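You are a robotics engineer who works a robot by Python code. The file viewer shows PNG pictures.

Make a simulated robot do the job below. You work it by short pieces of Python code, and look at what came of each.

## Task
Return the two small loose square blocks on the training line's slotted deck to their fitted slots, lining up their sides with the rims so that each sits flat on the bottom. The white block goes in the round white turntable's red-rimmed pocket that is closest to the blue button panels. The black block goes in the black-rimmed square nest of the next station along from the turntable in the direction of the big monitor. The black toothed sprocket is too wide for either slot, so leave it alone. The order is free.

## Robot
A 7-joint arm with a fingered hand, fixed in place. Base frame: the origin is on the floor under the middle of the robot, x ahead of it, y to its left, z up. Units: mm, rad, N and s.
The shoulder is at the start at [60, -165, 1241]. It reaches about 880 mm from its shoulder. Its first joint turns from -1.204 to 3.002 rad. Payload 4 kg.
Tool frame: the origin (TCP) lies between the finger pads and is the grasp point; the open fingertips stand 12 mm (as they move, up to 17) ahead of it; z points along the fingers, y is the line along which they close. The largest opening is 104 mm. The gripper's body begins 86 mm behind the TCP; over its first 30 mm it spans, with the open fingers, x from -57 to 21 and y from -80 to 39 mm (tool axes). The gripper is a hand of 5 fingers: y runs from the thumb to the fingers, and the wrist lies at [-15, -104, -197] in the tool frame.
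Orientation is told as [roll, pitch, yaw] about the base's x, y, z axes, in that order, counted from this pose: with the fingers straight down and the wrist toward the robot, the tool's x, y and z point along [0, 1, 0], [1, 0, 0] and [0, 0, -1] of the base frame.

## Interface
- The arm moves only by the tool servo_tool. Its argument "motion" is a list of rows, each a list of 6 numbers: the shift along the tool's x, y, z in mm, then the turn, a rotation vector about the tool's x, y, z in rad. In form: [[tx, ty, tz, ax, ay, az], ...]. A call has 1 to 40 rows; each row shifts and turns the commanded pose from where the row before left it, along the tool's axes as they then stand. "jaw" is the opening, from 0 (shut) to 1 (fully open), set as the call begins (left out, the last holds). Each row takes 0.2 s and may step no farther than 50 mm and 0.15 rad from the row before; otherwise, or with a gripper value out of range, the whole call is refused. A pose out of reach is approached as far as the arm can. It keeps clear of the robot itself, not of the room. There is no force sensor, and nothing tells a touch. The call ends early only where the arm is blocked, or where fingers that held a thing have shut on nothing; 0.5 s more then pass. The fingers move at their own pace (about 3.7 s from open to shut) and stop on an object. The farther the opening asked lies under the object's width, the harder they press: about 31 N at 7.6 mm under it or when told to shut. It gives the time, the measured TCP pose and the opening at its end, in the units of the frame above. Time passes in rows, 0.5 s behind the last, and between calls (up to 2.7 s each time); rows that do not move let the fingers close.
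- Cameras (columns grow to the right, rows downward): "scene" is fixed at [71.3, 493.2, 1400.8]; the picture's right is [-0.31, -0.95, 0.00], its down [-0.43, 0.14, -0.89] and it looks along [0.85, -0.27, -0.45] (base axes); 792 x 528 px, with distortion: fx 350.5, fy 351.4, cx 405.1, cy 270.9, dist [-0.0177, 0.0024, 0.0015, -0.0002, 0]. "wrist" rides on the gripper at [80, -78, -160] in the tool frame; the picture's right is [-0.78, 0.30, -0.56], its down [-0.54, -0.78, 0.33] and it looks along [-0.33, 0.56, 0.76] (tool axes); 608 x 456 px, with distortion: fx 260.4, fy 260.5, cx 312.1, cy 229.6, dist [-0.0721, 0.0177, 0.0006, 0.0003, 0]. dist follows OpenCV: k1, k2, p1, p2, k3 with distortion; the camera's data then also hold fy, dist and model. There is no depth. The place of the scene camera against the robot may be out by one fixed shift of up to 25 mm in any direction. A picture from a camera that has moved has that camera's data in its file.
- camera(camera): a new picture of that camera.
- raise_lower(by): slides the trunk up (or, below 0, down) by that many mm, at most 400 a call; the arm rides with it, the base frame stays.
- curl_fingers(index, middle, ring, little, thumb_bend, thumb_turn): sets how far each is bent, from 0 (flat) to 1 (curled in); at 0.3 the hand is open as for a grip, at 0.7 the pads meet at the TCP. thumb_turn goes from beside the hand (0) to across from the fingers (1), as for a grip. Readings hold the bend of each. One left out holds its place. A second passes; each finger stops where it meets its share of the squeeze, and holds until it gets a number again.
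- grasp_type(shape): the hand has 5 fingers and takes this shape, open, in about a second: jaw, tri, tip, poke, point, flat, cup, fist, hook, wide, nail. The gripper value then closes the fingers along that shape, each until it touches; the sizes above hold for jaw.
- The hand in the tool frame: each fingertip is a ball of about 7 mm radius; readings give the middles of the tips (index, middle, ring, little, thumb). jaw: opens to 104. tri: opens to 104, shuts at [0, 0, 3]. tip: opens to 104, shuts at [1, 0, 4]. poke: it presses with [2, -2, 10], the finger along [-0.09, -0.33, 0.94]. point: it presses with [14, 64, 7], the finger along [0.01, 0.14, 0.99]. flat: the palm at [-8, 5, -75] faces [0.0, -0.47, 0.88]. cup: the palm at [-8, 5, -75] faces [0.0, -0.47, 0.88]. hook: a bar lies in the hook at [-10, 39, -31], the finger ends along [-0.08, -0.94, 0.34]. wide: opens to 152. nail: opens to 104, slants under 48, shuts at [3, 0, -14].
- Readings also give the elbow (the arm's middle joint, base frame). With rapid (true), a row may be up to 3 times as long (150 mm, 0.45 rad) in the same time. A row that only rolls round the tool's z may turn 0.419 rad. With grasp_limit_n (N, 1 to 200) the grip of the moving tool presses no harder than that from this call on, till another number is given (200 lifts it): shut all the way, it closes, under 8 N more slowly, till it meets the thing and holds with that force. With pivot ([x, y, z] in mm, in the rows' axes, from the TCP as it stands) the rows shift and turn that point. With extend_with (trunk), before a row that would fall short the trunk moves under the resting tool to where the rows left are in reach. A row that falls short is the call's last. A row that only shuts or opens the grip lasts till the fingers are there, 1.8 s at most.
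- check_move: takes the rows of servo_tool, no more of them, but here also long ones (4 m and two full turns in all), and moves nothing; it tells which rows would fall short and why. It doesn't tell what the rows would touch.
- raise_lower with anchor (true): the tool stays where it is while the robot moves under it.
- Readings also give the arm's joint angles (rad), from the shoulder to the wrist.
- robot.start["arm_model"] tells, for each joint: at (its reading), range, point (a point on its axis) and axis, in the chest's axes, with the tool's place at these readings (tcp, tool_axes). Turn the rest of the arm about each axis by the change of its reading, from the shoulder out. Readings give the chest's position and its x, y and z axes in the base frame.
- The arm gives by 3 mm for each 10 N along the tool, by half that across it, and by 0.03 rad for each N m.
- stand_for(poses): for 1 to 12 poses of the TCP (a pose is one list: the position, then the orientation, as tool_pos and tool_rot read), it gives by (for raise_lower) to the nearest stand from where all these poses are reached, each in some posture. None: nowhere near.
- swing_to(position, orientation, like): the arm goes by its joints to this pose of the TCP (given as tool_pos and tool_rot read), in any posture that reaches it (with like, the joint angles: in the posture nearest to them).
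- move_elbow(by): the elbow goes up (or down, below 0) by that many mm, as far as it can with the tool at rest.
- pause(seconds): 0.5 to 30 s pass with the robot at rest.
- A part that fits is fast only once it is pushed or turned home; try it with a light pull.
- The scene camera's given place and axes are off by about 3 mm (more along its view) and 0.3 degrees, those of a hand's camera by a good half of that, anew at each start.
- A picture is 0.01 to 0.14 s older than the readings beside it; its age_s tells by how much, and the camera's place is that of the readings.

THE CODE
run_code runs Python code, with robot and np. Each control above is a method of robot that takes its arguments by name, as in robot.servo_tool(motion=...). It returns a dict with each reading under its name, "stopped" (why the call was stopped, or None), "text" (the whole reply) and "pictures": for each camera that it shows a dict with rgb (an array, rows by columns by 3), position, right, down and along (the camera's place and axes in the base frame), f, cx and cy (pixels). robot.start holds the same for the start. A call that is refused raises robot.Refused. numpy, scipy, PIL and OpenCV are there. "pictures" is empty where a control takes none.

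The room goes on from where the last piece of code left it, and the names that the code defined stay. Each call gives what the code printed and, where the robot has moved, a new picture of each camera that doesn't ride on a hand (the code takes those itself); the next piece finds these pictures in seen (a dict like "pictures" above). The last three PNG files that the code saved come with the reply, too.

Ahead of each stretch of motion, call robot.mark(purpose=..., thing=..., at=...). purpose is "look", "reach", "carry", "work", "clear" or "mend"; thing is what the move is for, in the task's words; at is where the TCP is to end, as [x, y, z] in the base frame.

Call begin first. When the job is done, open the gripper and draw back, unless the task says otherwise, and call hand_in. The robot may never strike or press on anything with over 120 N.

Request:
begin()

```text
The code runs in /workdir/runs/start0.
time_s: 0.0
tool_pos: [614.1, -123.4, 1141.5]
tool_rot: [0.0, 0.002, 0.001]
opening: 103.8
shape: jaw
bend: [0.3, 0.3, 0.3, 0.3, 0.3, 0.97]
fingertips: [[5.7, 58.2, 3.2], [-11.2, 59.1, 4.2], [-28.0, 59.2, -0.3], [-42.9, 56.8, -19.4], [0.6, -59.0, 2.0]]
joint angles: [1.585, 0.747, -1.29, 1.733, -2.046, 1.482, -2.199]
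elbow: [324.2, -378.3, 1252.2]
trunk travel left (down, up): [-736.0, 174.0]
chest position: [3.3, -3.0, 1242.0]
chest axes: [[1.0, 0.0, -0.0029], [0.0, 1.0, 0.0025], [0.0029, -0.0025, 1.0]]
at 0 s; pictures: scene
```

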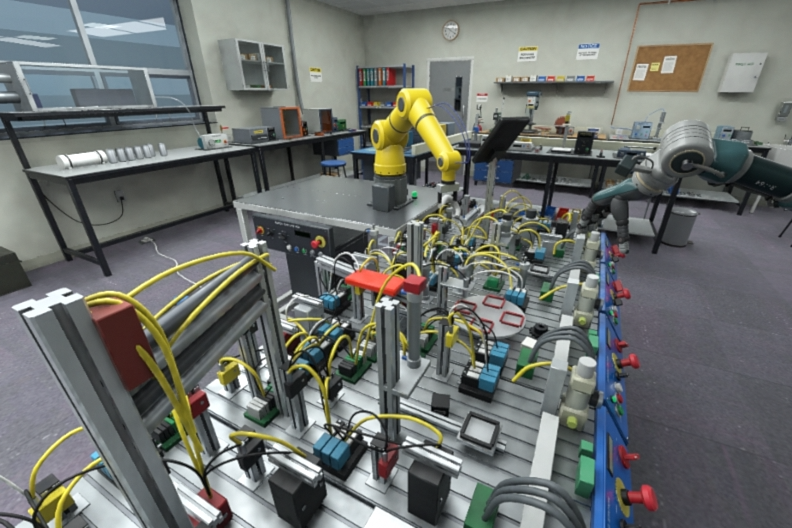

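```python
from PIL import Image
import cv2
print(robot.start.keys())
for k,v in robot.start.items():
    if k not in('pictures','text'): print(k,v)
s=robot.camera(camera='scene'); w=robot.camera(camera='wrist')
S0=s['pictures']['scene']; W0=w['pictures']['wrist']
for p in (S0,W0):
    print({k:v for k,v in p.items() if k!='rgb'})
def crop(p,box,sc,name):
    im=Image.fromarray(p['rgb']).crop(box); im=im.resize((int(im.width*sc),int(im.height*sc)),Image.BICUBIC); im.save(name)
crop(S0,(380,230,660,480),4.5,'a.png')
crop(W0,(0,0,608,456),2,'b.png')
crop(S0,(0,0,792,528),2,'c.png')
```

```text
dict_keys(['stopped', 'text', 'time_s', 'tool_pos', 'tool_rot', 'opening', 'shape', 'bend', 'fingertips', 'joint angles', 'elbow', 'trunk travel left (down, up)', 'chest position', 'chest axes', 'pictures', 'arm_model'])
stopped None
time_s 0.0
tool_pos [614.1, -123.4, 1141.5]
tool_rot [0.0, 0.002, 0.001]
opening 103.8
shape jaw
bend [0.3, 0.3, 0.3, 0.3, 0.3, 0.97]
fingertips [[5.7, 58.2, 3.2], [-11.2, 59.1, 4.2], [-28.0, 59.2, -0.3], [-42.9, 56.8, -19.4], [0.6, -59.0, 2.0]]
joint angles [1.585, 0.747, -1.29, 1.733, -2.046, 1.482, -2.199]
elbow [324.2, -378.3, 1252.2]
trunk travel left (down, up) [-736.0, 174.0]
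chest position [3.3, -3.0, 1242.0]
chest axes [[1.0, 0.0, -0.0029], [0.0, 1.0, 0.0025], [0.0029, -0.0025, 1.0]]
arm_model {'at': [1.58493, 0.74613, -1.28997, 1.73329, -2.04553, 1.48126, -2.19929], 'range': [[-1.15192, 2.96706], [-0.40143, 2.56563], [-2.56563, 2.56563], [0.03491, 2.51327], [-2.86234, 2.86234], [-2.00713, 2.00713], [-3.00197, 3.00197]], 'point': [[56.4, -91.9, 0.3], [56.4, -161.9, 0.5], [131.3, -231.1, 1.9], [318.9, -378.5, 11.1], [388.8, -307.0, 41.0], [502.0, -131.5, 102.0], [535.2, -131.6, 58.2]], 'axis': [[0.0, -1.0, 0.0025], [0.0171, -0.0025, -0.9999], [0.7342, -0.6788, 0.0143], [-0.2045, -0.201, 0.958], [0.5201, 0.8068, 0.2803], [-0.6441, 0.586, -0.4916], [0.6052, -0.0026, -0.7961]], 'slides': [False, False, False, False, False, False, False], 'tcp': [607.2, -117.1, -94.9], 'tool_axes': [[-0.0004, 1.0, -0.0035], [1.0, 0.0004, 0.0042], [0.0042, -0.0035, -1.0]]}
{'position': array([  71.3,  493.2, 1400.8]), 'right': array([-0.3054, -0.9522,  0.    ]), 'down': array([-0.427 ,  0.1369, -0.8938]), 'along': array([ 0.8511, -0.273 , -0.4484]), 'f': 350.5, 'cx': 405.1, 'cy': 270.9, 'fy': 351.4, 'dist': array([-0.0177,  0.0024,  0.0015, -0.0002,  0.    ]), 'model': 'radial', 'age_s': 0.078}
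{'position': array([ 536.5,  -44.1, 1302.4]), 'right': array([ 0.2982, -0.7762,  0.5553]), 'down': array([-0.778 , -0.5348, -0.3298]), 'along': array([ 0.553 , -0.3337, -0.7634]), 'f': 260.4, 'cx': 312.1, 'cy': 229.6, 'fy': 260.5, 'dist': array([-0.0721,  0.0177,  0.0006,  0.0003,  0.    ]), 'model': 'radial', 'age_s': 0.043}
at 0 s; pictures: a.png, b.png, c.png
```

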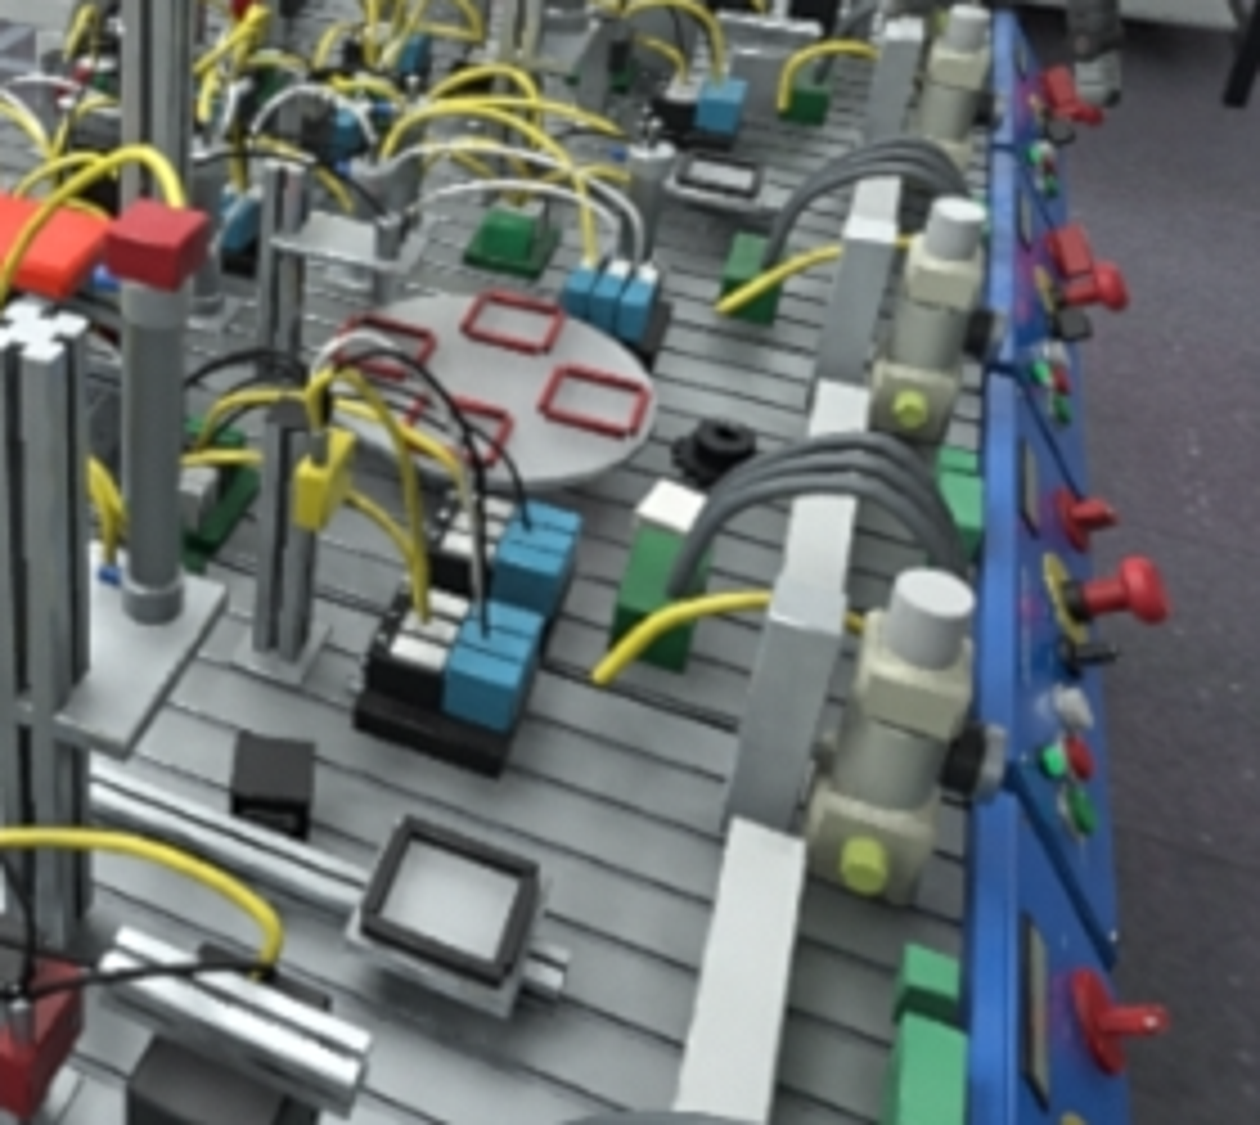

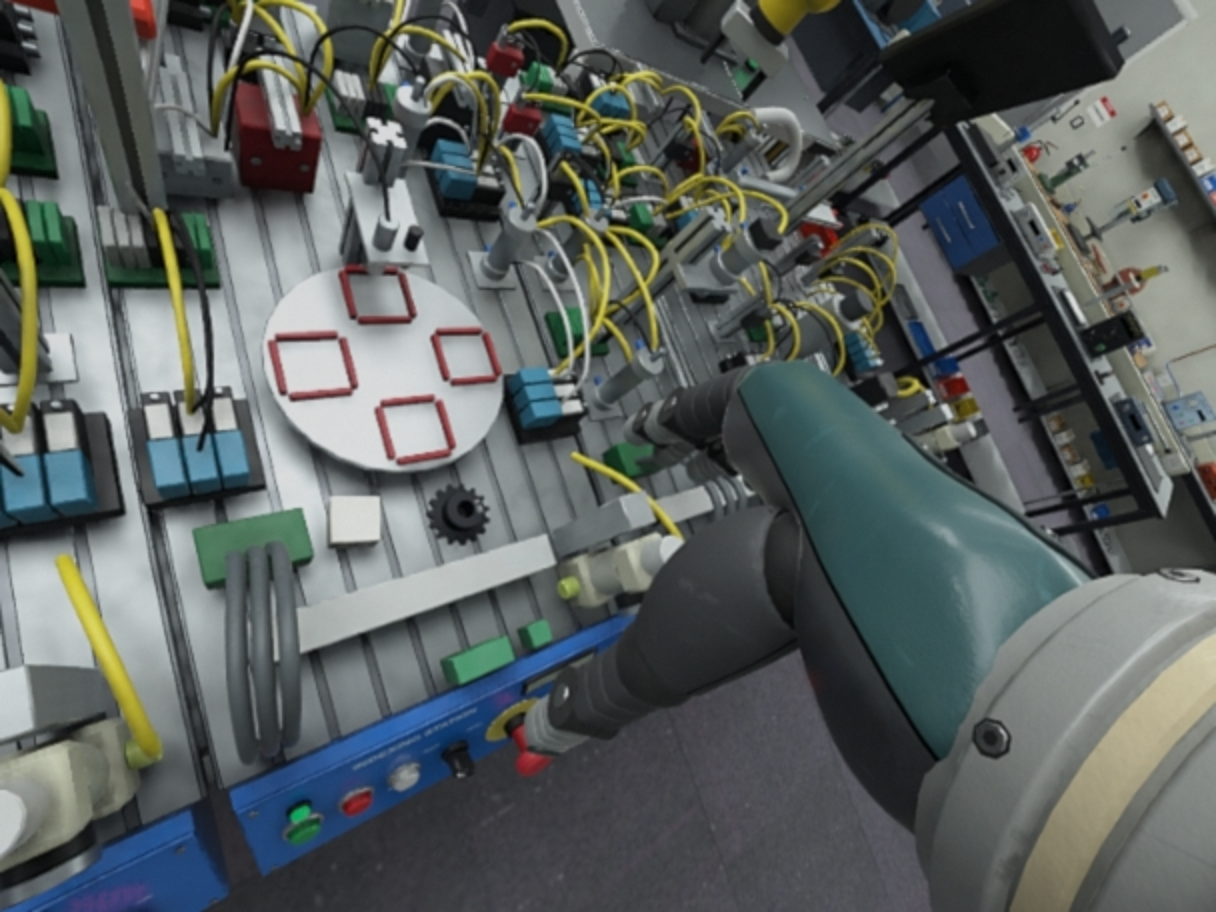

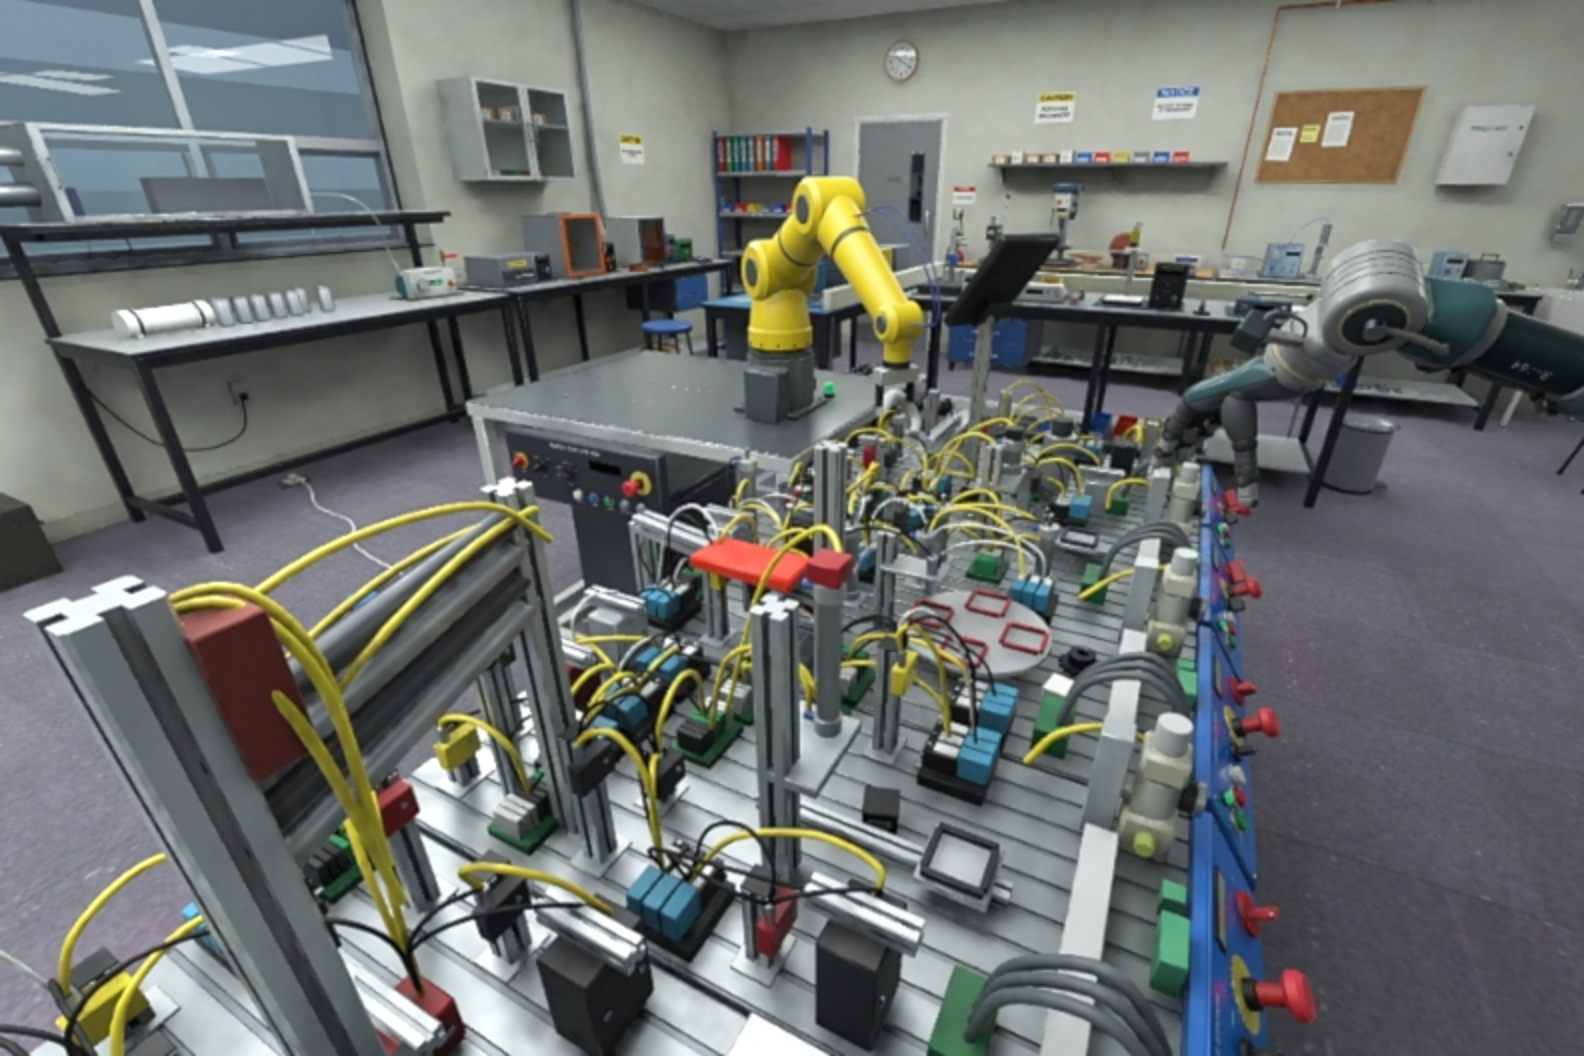

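```python
from scipy.spatial.transform import Rotation as Rot
def Kd(p):
    return np.array([[p['f'],0,p['cx']],[0,p['fy'],p['cy']],[0,0,1.]]), np.array(p['dist'],float)
def Rc(p):
    R=np.stack([p['right'],p['down'],p['along']],1); u,s,v=np.linalg.svd(R); return u@v
def ray(p,uv):
    K,d=Kd(p)
    n=cv2.undistortPointsIter(np.array([[uv]],float),K,d,None,None,(cv2.TERM_CRITERIA_COUNT|cv2.TERM_CRITERIA_EPS,100,1e-9))[0,0]
    r=Rc(p)@np.array([n[0],n[1],1]); return np.array(p['position'],float), r/np.linalg.norm(r)
def onz(p,uv,z):
    o,r=ray(p,uv); return o+r*(z-o[2])/r[2]
def proj(p,X):
    K,d=Kd(p); X=np.atleast_2d(np.array(X,float)); Xc=(X-p['position'])@Rc(p)
    return cv2.projectPoints(Xc,np.zeros(3),np.zeros(3),K,d)[0][:,0]
def tri(obs):
    A=np.zeros((3,3));b=np.zeros(3);rs=[]
    for p,uv in obs:
        o,r=ray(p,uv);M=np.eye(3)-np.outer(r,r);A+=M;b+=M@o;rs.append((o,M))
    X=np.linalg.solve(A,b); return X,[np.linalg.norm(M@(X-o)) for o,M in rs]
from PIL import ImageDraw
def gcrop(p,box,sc,name,step=10,pts=None,lines=None,gamma=1.0):
    a=p['rgb']
    if gamma!=1: a=(255*(a/255.)**gamma).astype(np.uint8)
    im=Image.fromarray(a).crop(box); im=im.resize((int(im.width*sc),int(im.height*sc)),Image.BICUBIC)
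    d=ImageDraw.Draw(im)
    f=lambda u,v:((u-box[0]+.5)*sc,(v-box[1]+.5)*sc)
    for u in range((box[0]//step+1)*step,box[2],step):
        x,_=f(u,0); d.line([(x,0),(x,8)],fill=(255,255,0)); d.text((x+2,8),str(u),fill=(255,0,255))
    for v in range((box[1]//step+1)*step,box[3],step):
        _,y=f(0,v); d.line([(0,y),(8,y)],fill=(255,255,0)); d.text((10,y-5),str(v),fill=(255,0,255))
    if pts is not None:
        for u,v in pts:
            x,y=f(u,v); d.ellipse([x-2,y-2,x+2,y+2],outline=(0,255,255))
    if lines is not None:
        for L in lines:
            d.line([f(u,v) for u,v in L],fill=(0,255,0))
    im.save(name)
np.set_printoptions(precision=2,suppress=True,linewidth=150)
gcrop(S0,(460,250,570,360),10,'a.png')
gcrop(W0,(125,120,265,290),7,'b.png')
gcrop(S0,(415,375,525,465),10,'c.png',gamma=0.7)
```

```text
at 0 s; pictures: a.png, b.png, c.png
```

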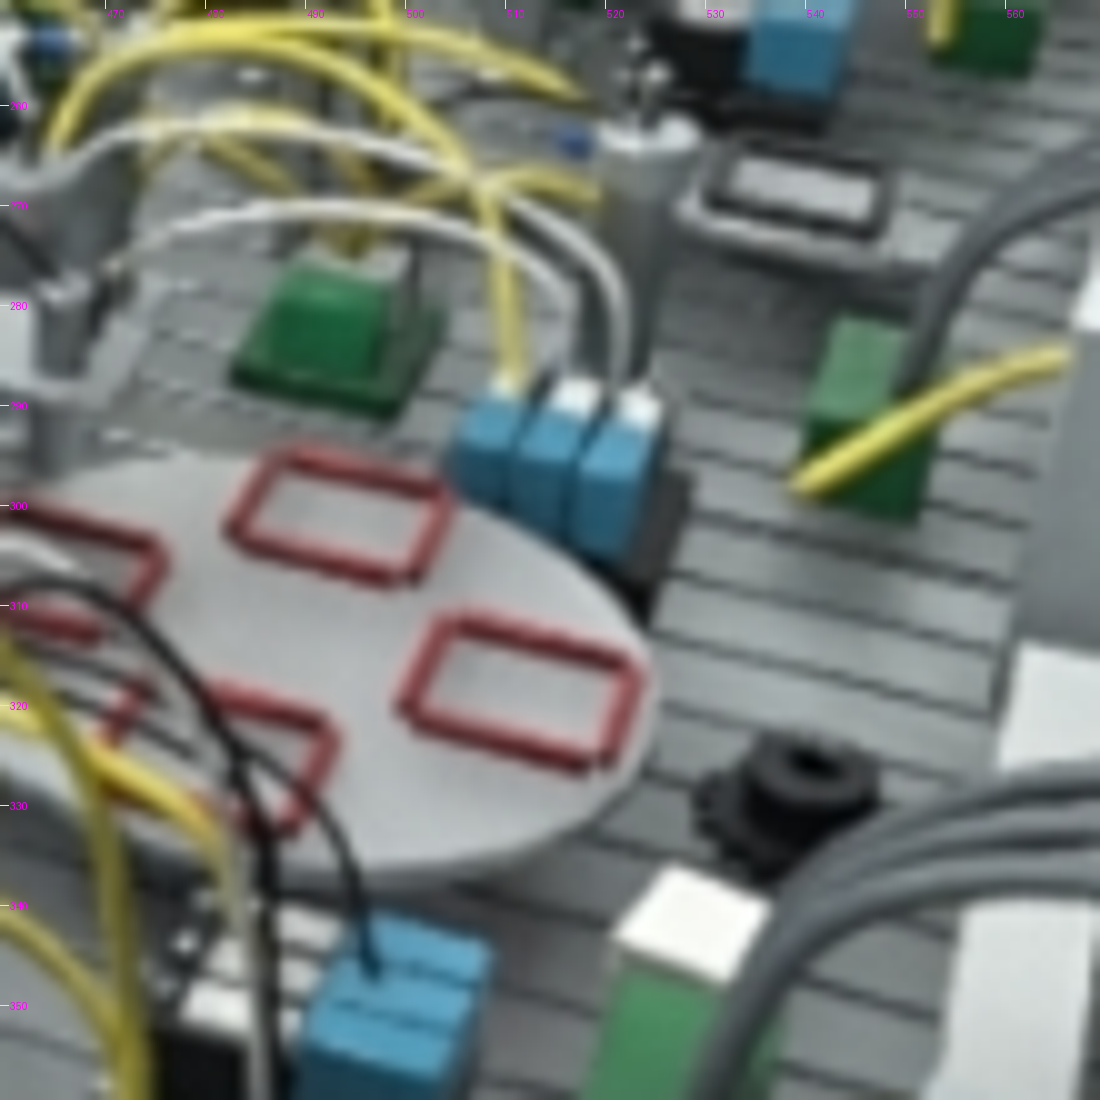

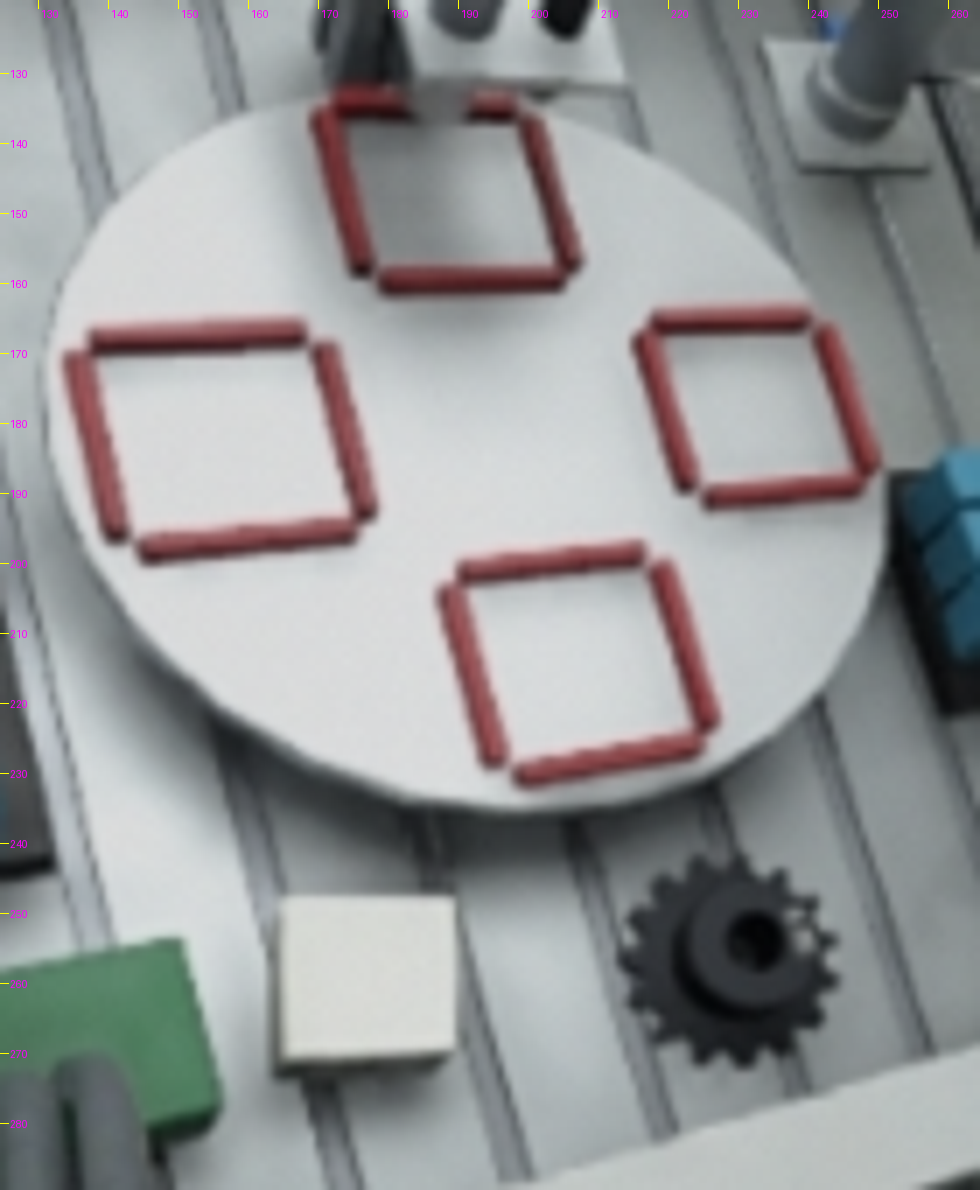

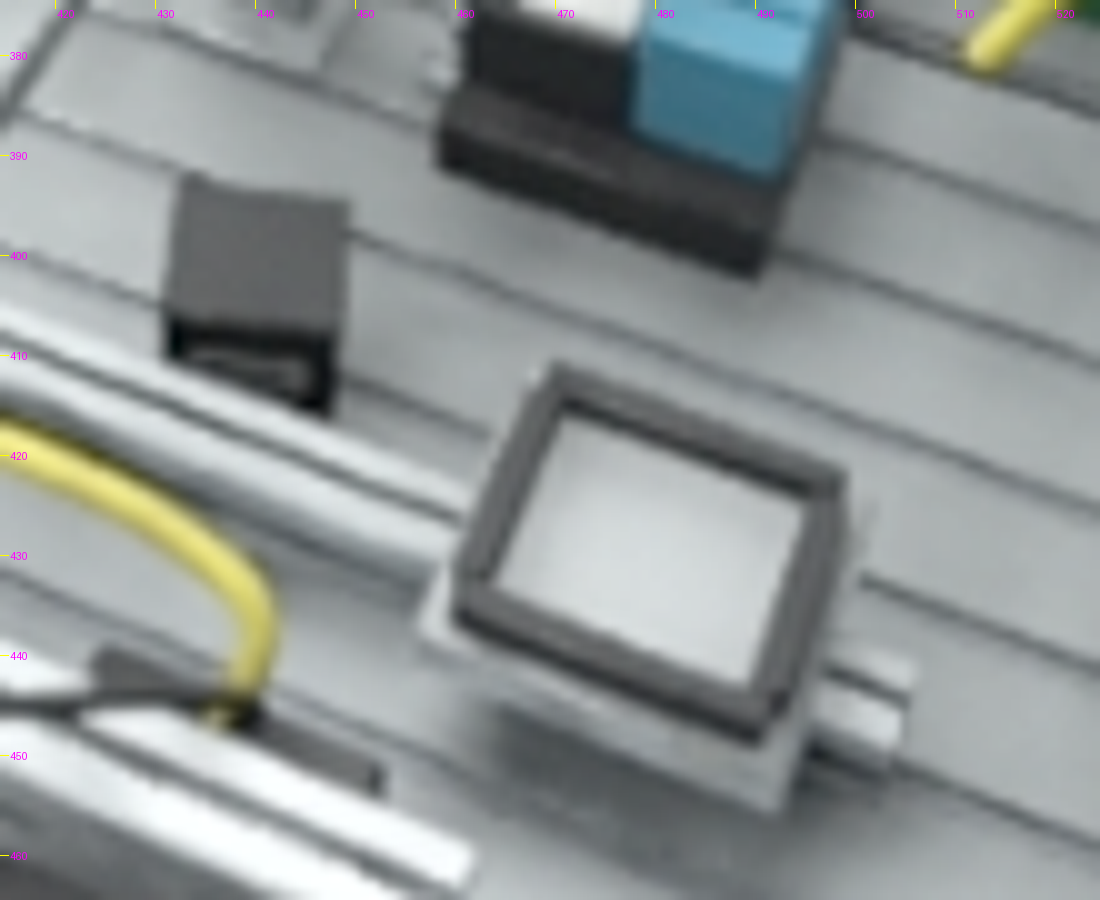

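```python
pairs={'p_fi':((504.5,311.3),(218.3,197.8)),'p_fp':((523.3,315.7),(226.3,225.3)),'p_np':((519.5,326.0),(196,230.5)),'p_ni':((499.5,320.3),(188.5,201.0)),
'w_fi':((527,336),(189.6,247.7)),'w_fp':((537.3,340.3),(189.6,270)),'w_np':((532,347.8),(164.5,271)),'w_ni':((520.8,343.2),(164.5,247.7)),
'spr':((541.3,326),(232.5,254)),
'q_fi':((487.7,294.5),(241.7,164.5)),'q_fp':((504.7,298.5),(249.3,188.3)),'q_np':((500,307.3),(223.5,190.7)),'q_ni':((482.3,302.5),(216,165.5))}
for k,(a,b) in pairs.items():
    print(k,*tri([(S0,a),(W0,b)]))
gcrop(W0,(230,130,400,290),6,'a.png')
gcrop(W0,(0,130,200,400),4.5,'b.png')
gcrop(S0,(500,190,680,330),7,'c.png')
```

```text
p_fi [799.71 -39.19 844.13] [np.float64(4.67059082902113), np.float64(4.670590829021158)]
p_fp [761.41 -78.15 843.58] [np.float64(2.6674058885726772), np.float64(2.6674058885727225)]
p_np [721.66 -38.62 843.89] [np.float64(2.7104858808270897), np.float64(2.710485880827058)]
p_ni [760.86   0.21 845.78] [np.float64(3.536657188978313), np.float64(3.536657188978458)]
w_fi [694.29 -45.85 828.51] [np.float64(2.7897169110695144), np.float64(2.7897169110695903)]
w_fp [664.66 -62.71 828.68] [np.float64(2.7161982334216774), np.float64(2.7161982334216606)]
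w_np [643.34 -30.23 828.96] [np.float64(2.045654966620731), np.float64(2.045654966620731)]
w_ni [672.97 -12.14 828.74] [np.float64(2.720798054444374), np.float64(2.7207980544443493)]
spr [ 727.26 -117.62  822.32] [np.float64(2.424370977755001), np.float64(2.4243709777547426)]
q_fi [896.48 -39.22 846.94] [np.float64(5.110602171274144), np.float64(5.110602171274038)]
q_fp [859.82 -78.35 844.83] [np.float64(3.7535817168388643), np.float64(3.7535817168389505)]
q_np [821.15 -38.78 843.79] [np.float64(3.2636364282695767), np.float64(3.263636428269458)]
q_ni [857.95   0.19 846.84] [np.float64(3.9664117044226974), np.float64(3.966411704422849)]
at 0 s; pictures: a.png, b.png, c.png
```

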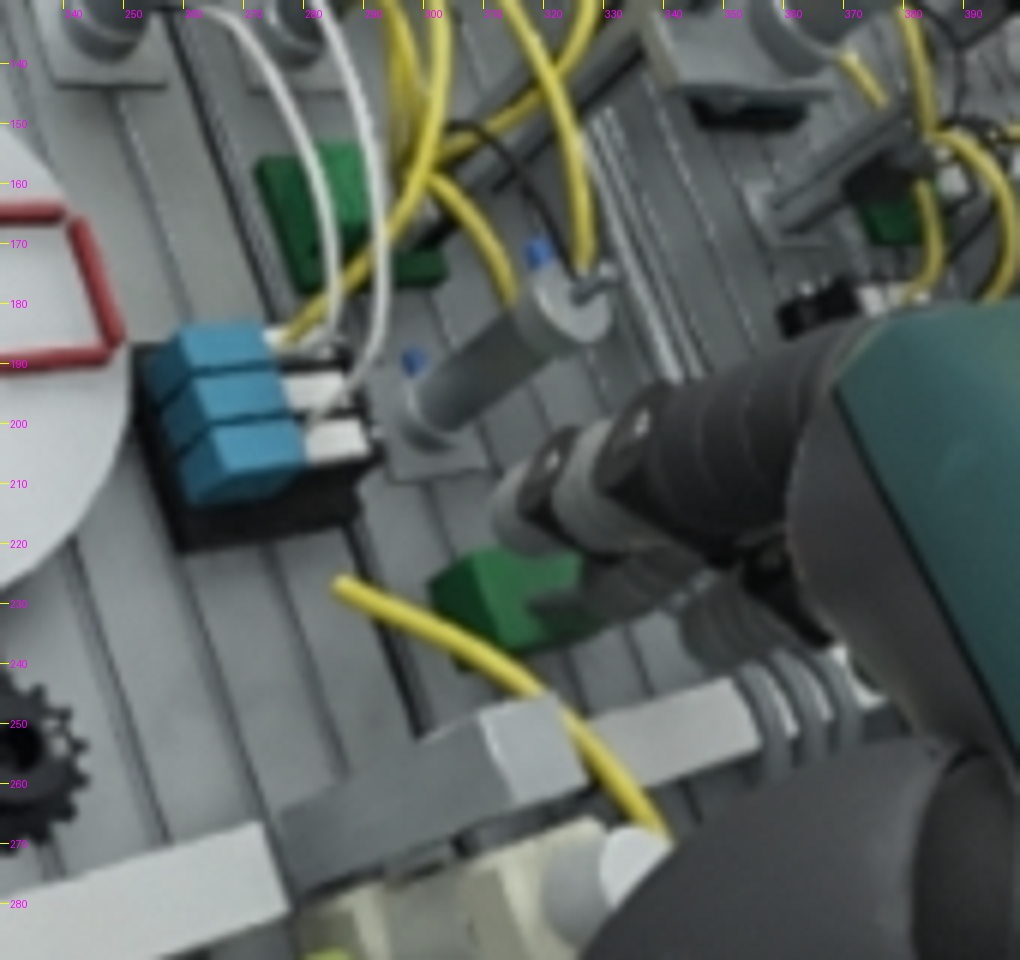

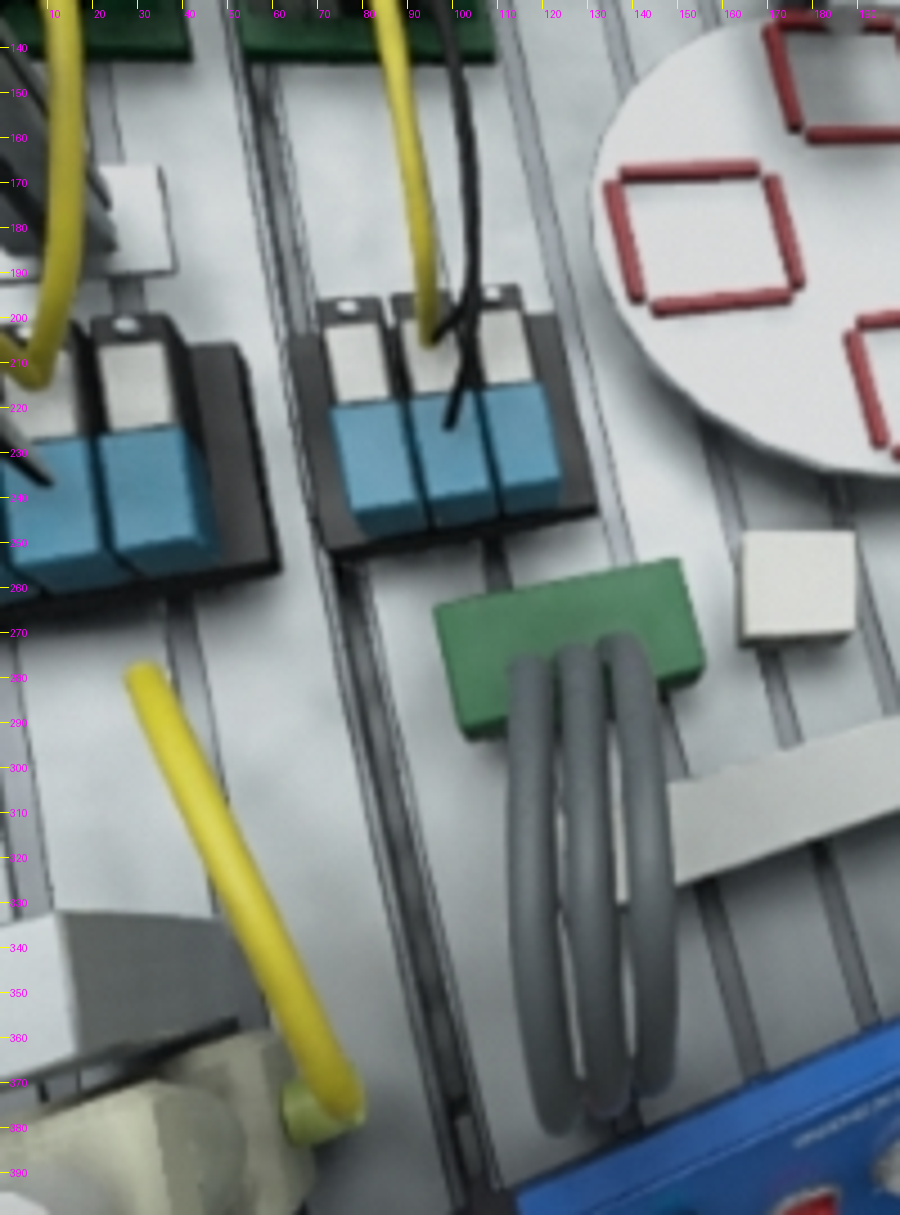

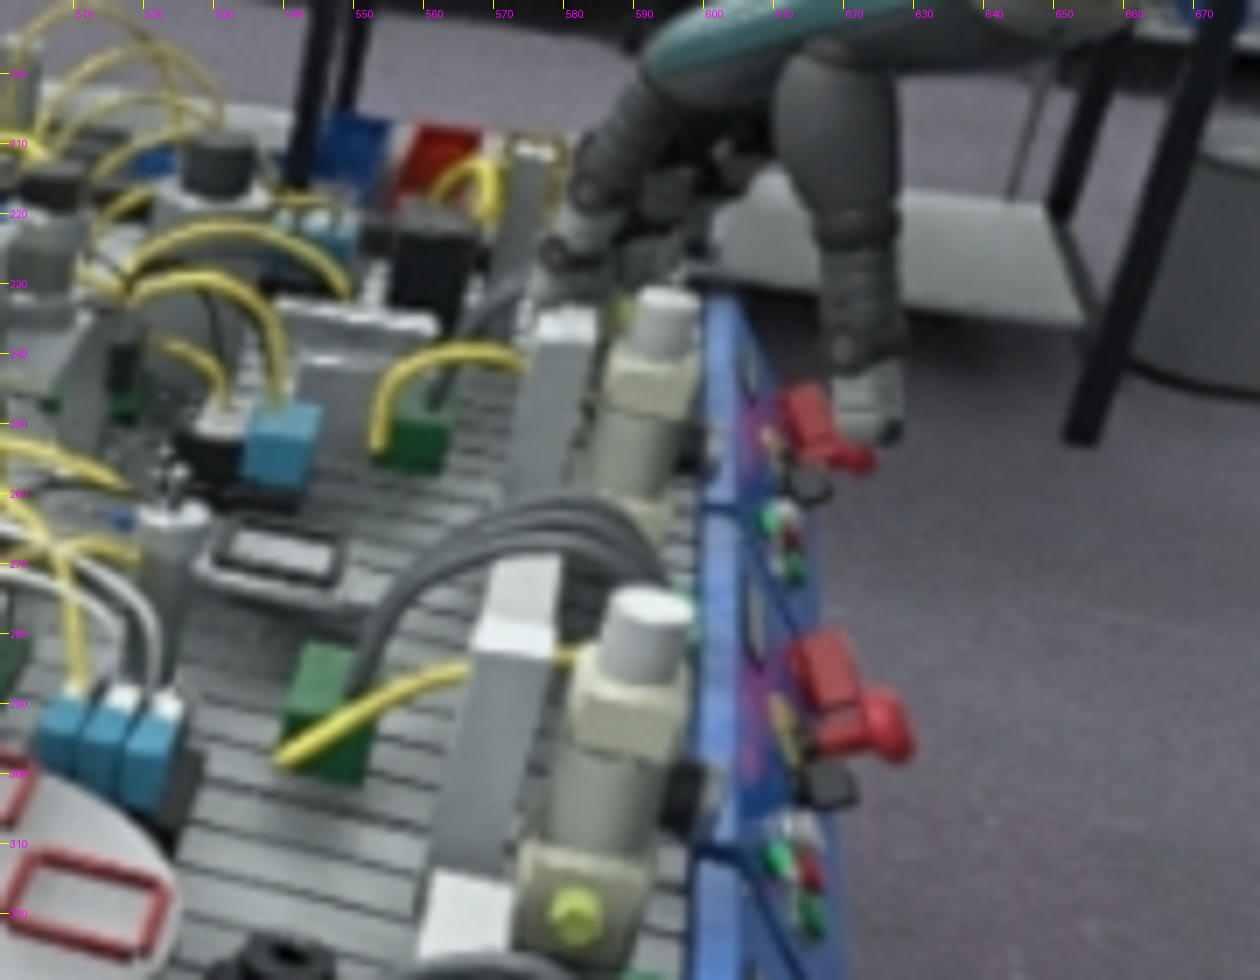

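```python
for z in (800,820,830,840,850,860):
    print(z,'far nest',onz(S0,(539,268.5),z),'near nest',onz(S0,(479.5,428),z),'black',onz(S0,(440,400),z))
for k,(a,b) in {'cyl':((524,262),(324,179)),'post':((573,280.5),(318.5,254)),'reg':((593,276.5),(335,274)),'green_ni':((540,290),(309.5,221)),'mon':((500,138),(500,25))}.items():
    print(k,*tri([(S0,a),(W0,b)]))
def ortho(p,z,x0,x1,y0,y1,res=1.0):
    # picture: up = +x, left = +y
    xs=np.arange(x1,x0,-res); ys=np.arange(y1,y0,-res)
    X,Y=np.meshgrid(xs,ys,indexing='ij'); P=np.stack([X.ravel(),Y.ravel(),np.full(X.size,z)],1)
    K,d=Kd(p); Xc=(P-p['position'])@Rc(p); x=Xc[:,0]/Xc[:,2]; y=Xc[:,1]/Xc[:,2]; r2=x*x+y*y
    k=1+d[0]*r2+d[1]*r2*r2
    u=K[0,0]*(x*k+2*d[2]*x*y+d[3]*(r2+2*x*x))+K[0,2]; v=K[1,1]*(y*k+d[2]*(r2+2*y*y)+2*d[3]*x*y)+K[1,2]
    u[Xc[:,2]<=0]=-10
    return cv2.remap(p['rgb'],u.reshape(X.shape).astype(np.float32),v.reshape(X.shape).astype(np.float32),cv2.INTER_CUBIC)
def osave(p,z,x0,x1,y0,y1,res,name,step=50,lines=None,gamma=1):
    a=ortho(p,z,x0,x1,y0,y1,res)
    if gamma!=1: a=(255*(a/255.)**gamma).astype(np.uint8)
    im=Image.fromarray(a); d=ImageDraw.Draw(im)
    for x in range(int(np.ceil(x0/step)*step),int(x1),step):
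        r=(x1-x)/res; d.line([(0,r),(10,r)],fill=(255,255,0)); d.text((12,r-5),str(x),fill=(255,0,255))
    for y in range(int(np.ceil(y0/step)*step),int(y1),step):
        c=(y1-y)/res; d.line([(c,0),(c,10)],fill=(255,255,0)); d.text((c,12),str(y),fill=(255,0,255))
    if lines:
        for L in lines: d.line([((y1-q[1])/res,(x1-q[0])/res) for q in L],fill=(0,255,0))
    im.save(name)
osave(S0,800,200,1200,-500,600,1,'a.png')
osave(W0,800,350,1200,-500,400,1,'b.png')
```

```text
800 far nest [1073.08 -374.88  800.  ] near nest [492.27 199.89 800.  ] black [584.4  247.63 800.  ]
820 far nest [1039.73 -345.98  820.  ] near nest [478.25 209.65 820.  ] black [567.32 255.8  820.  ]
830 far nest [1023.05 -331.53  830.  ] near nest [471.25 214.53 830.  ] black [558.78 259.89 830.  ]
840 far nest [1006.38 -317.08  840.  ] near nest [464.24 219.41 840.  ] black [550.24 263.98 840.  ]
850 far nest [ 989.71 -302.63  850.  ] near nest [457.23 224.3  850.  ] black [541.7  268.06 850.  ]
860 far nest [ 973.03 -288.18  860.  ] near nest [450.23 229.18 860.  ] black [533.16 272.15 860.  ]
cyl [ 950.04 -199.13  910.62] [np.float64(3.2828745647688957), np.float64(3.2828745647691657)]
post [ 771.64 -240.22  923.88] [np.float64(1.401970260612743), np.float64(1.4019702606126287)]
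reg [ 739.41 -272.77  948.09] [np.float64(2.9290496489720423), np.float64(2.9290496489720064)]
green_ni [ 896.05 -239.03  825.74] [np.float64(2.4510512484692977), np.float64(2.4510512484694646)]
mon [1358.74 -317.86 1259.95] [np.float64(9.45313982750637), np.float64(9.453139827506268)]
at 0 s; pictures: a.png, b.png
```

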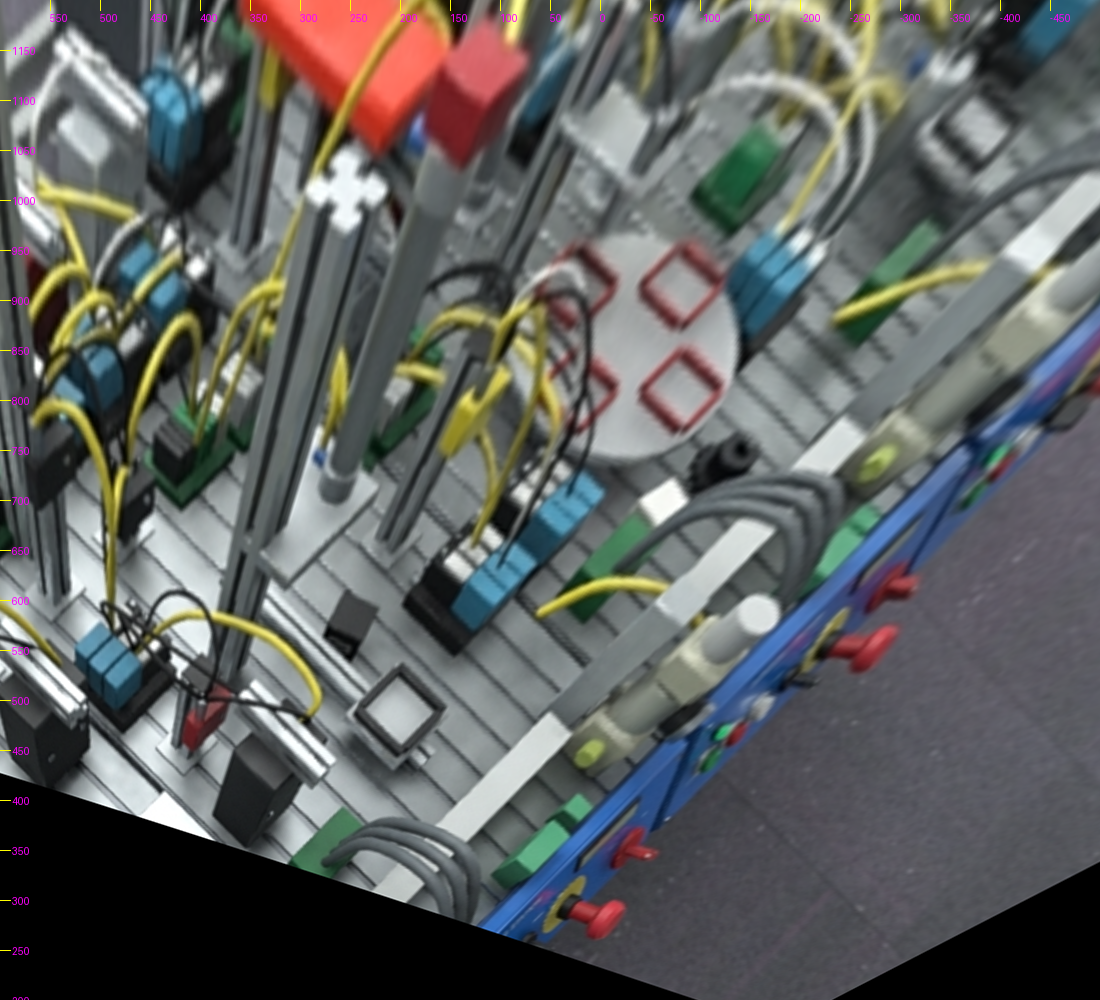

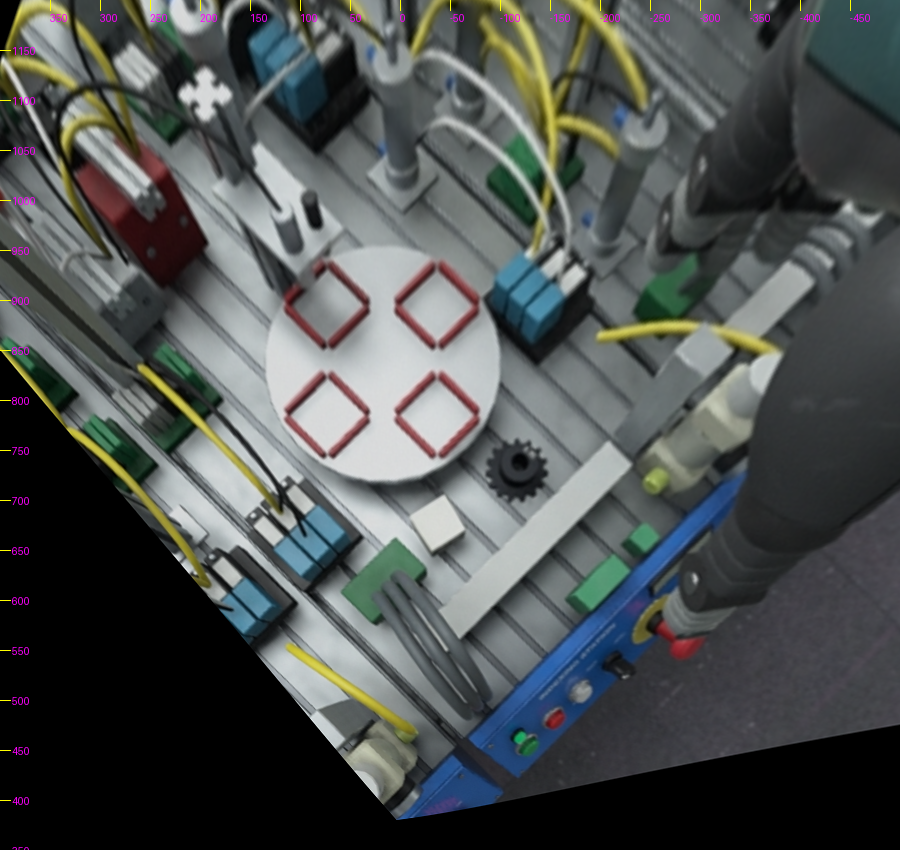

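```python
for name,poses in {'far down':[[1006,-317,866,0,0,-0.785]],'far flat':[[985,-300,866,0,-1.1,-0.15]],
  'white':[[668,-38,826,0,0,0.54]],'pocket':[[761,-39,866,0,0,0.785]],'pocket up':[[761,-39,900,0,0,0.785]],
  'all':[[668,-38,826,0,0,0.54],[761,-39,866,0,0,0.785],[761,-39,910,0,0,0.785],[560,260,826,0,0,1.12],[465,220,866,0,0,0.785]]}.items():
    print(name,robot.stand_for(poses=poses)['text'])
osave(W0,828,580,780,-160,60,0.2,'a.png',step=10)
osave(W0,840,640,940,-130,150,0.3,'b.png',step=20)
gcrop(S0,(360,260,520,470),5.5,'c.png',gamma=0.8)
```

```text
far down by: None
far flat by: None
white by: -200.0
pocket by: None
pocket up by: None
all by: None
at 0 s; pictures: scene, a.png, b.png, c.png
```

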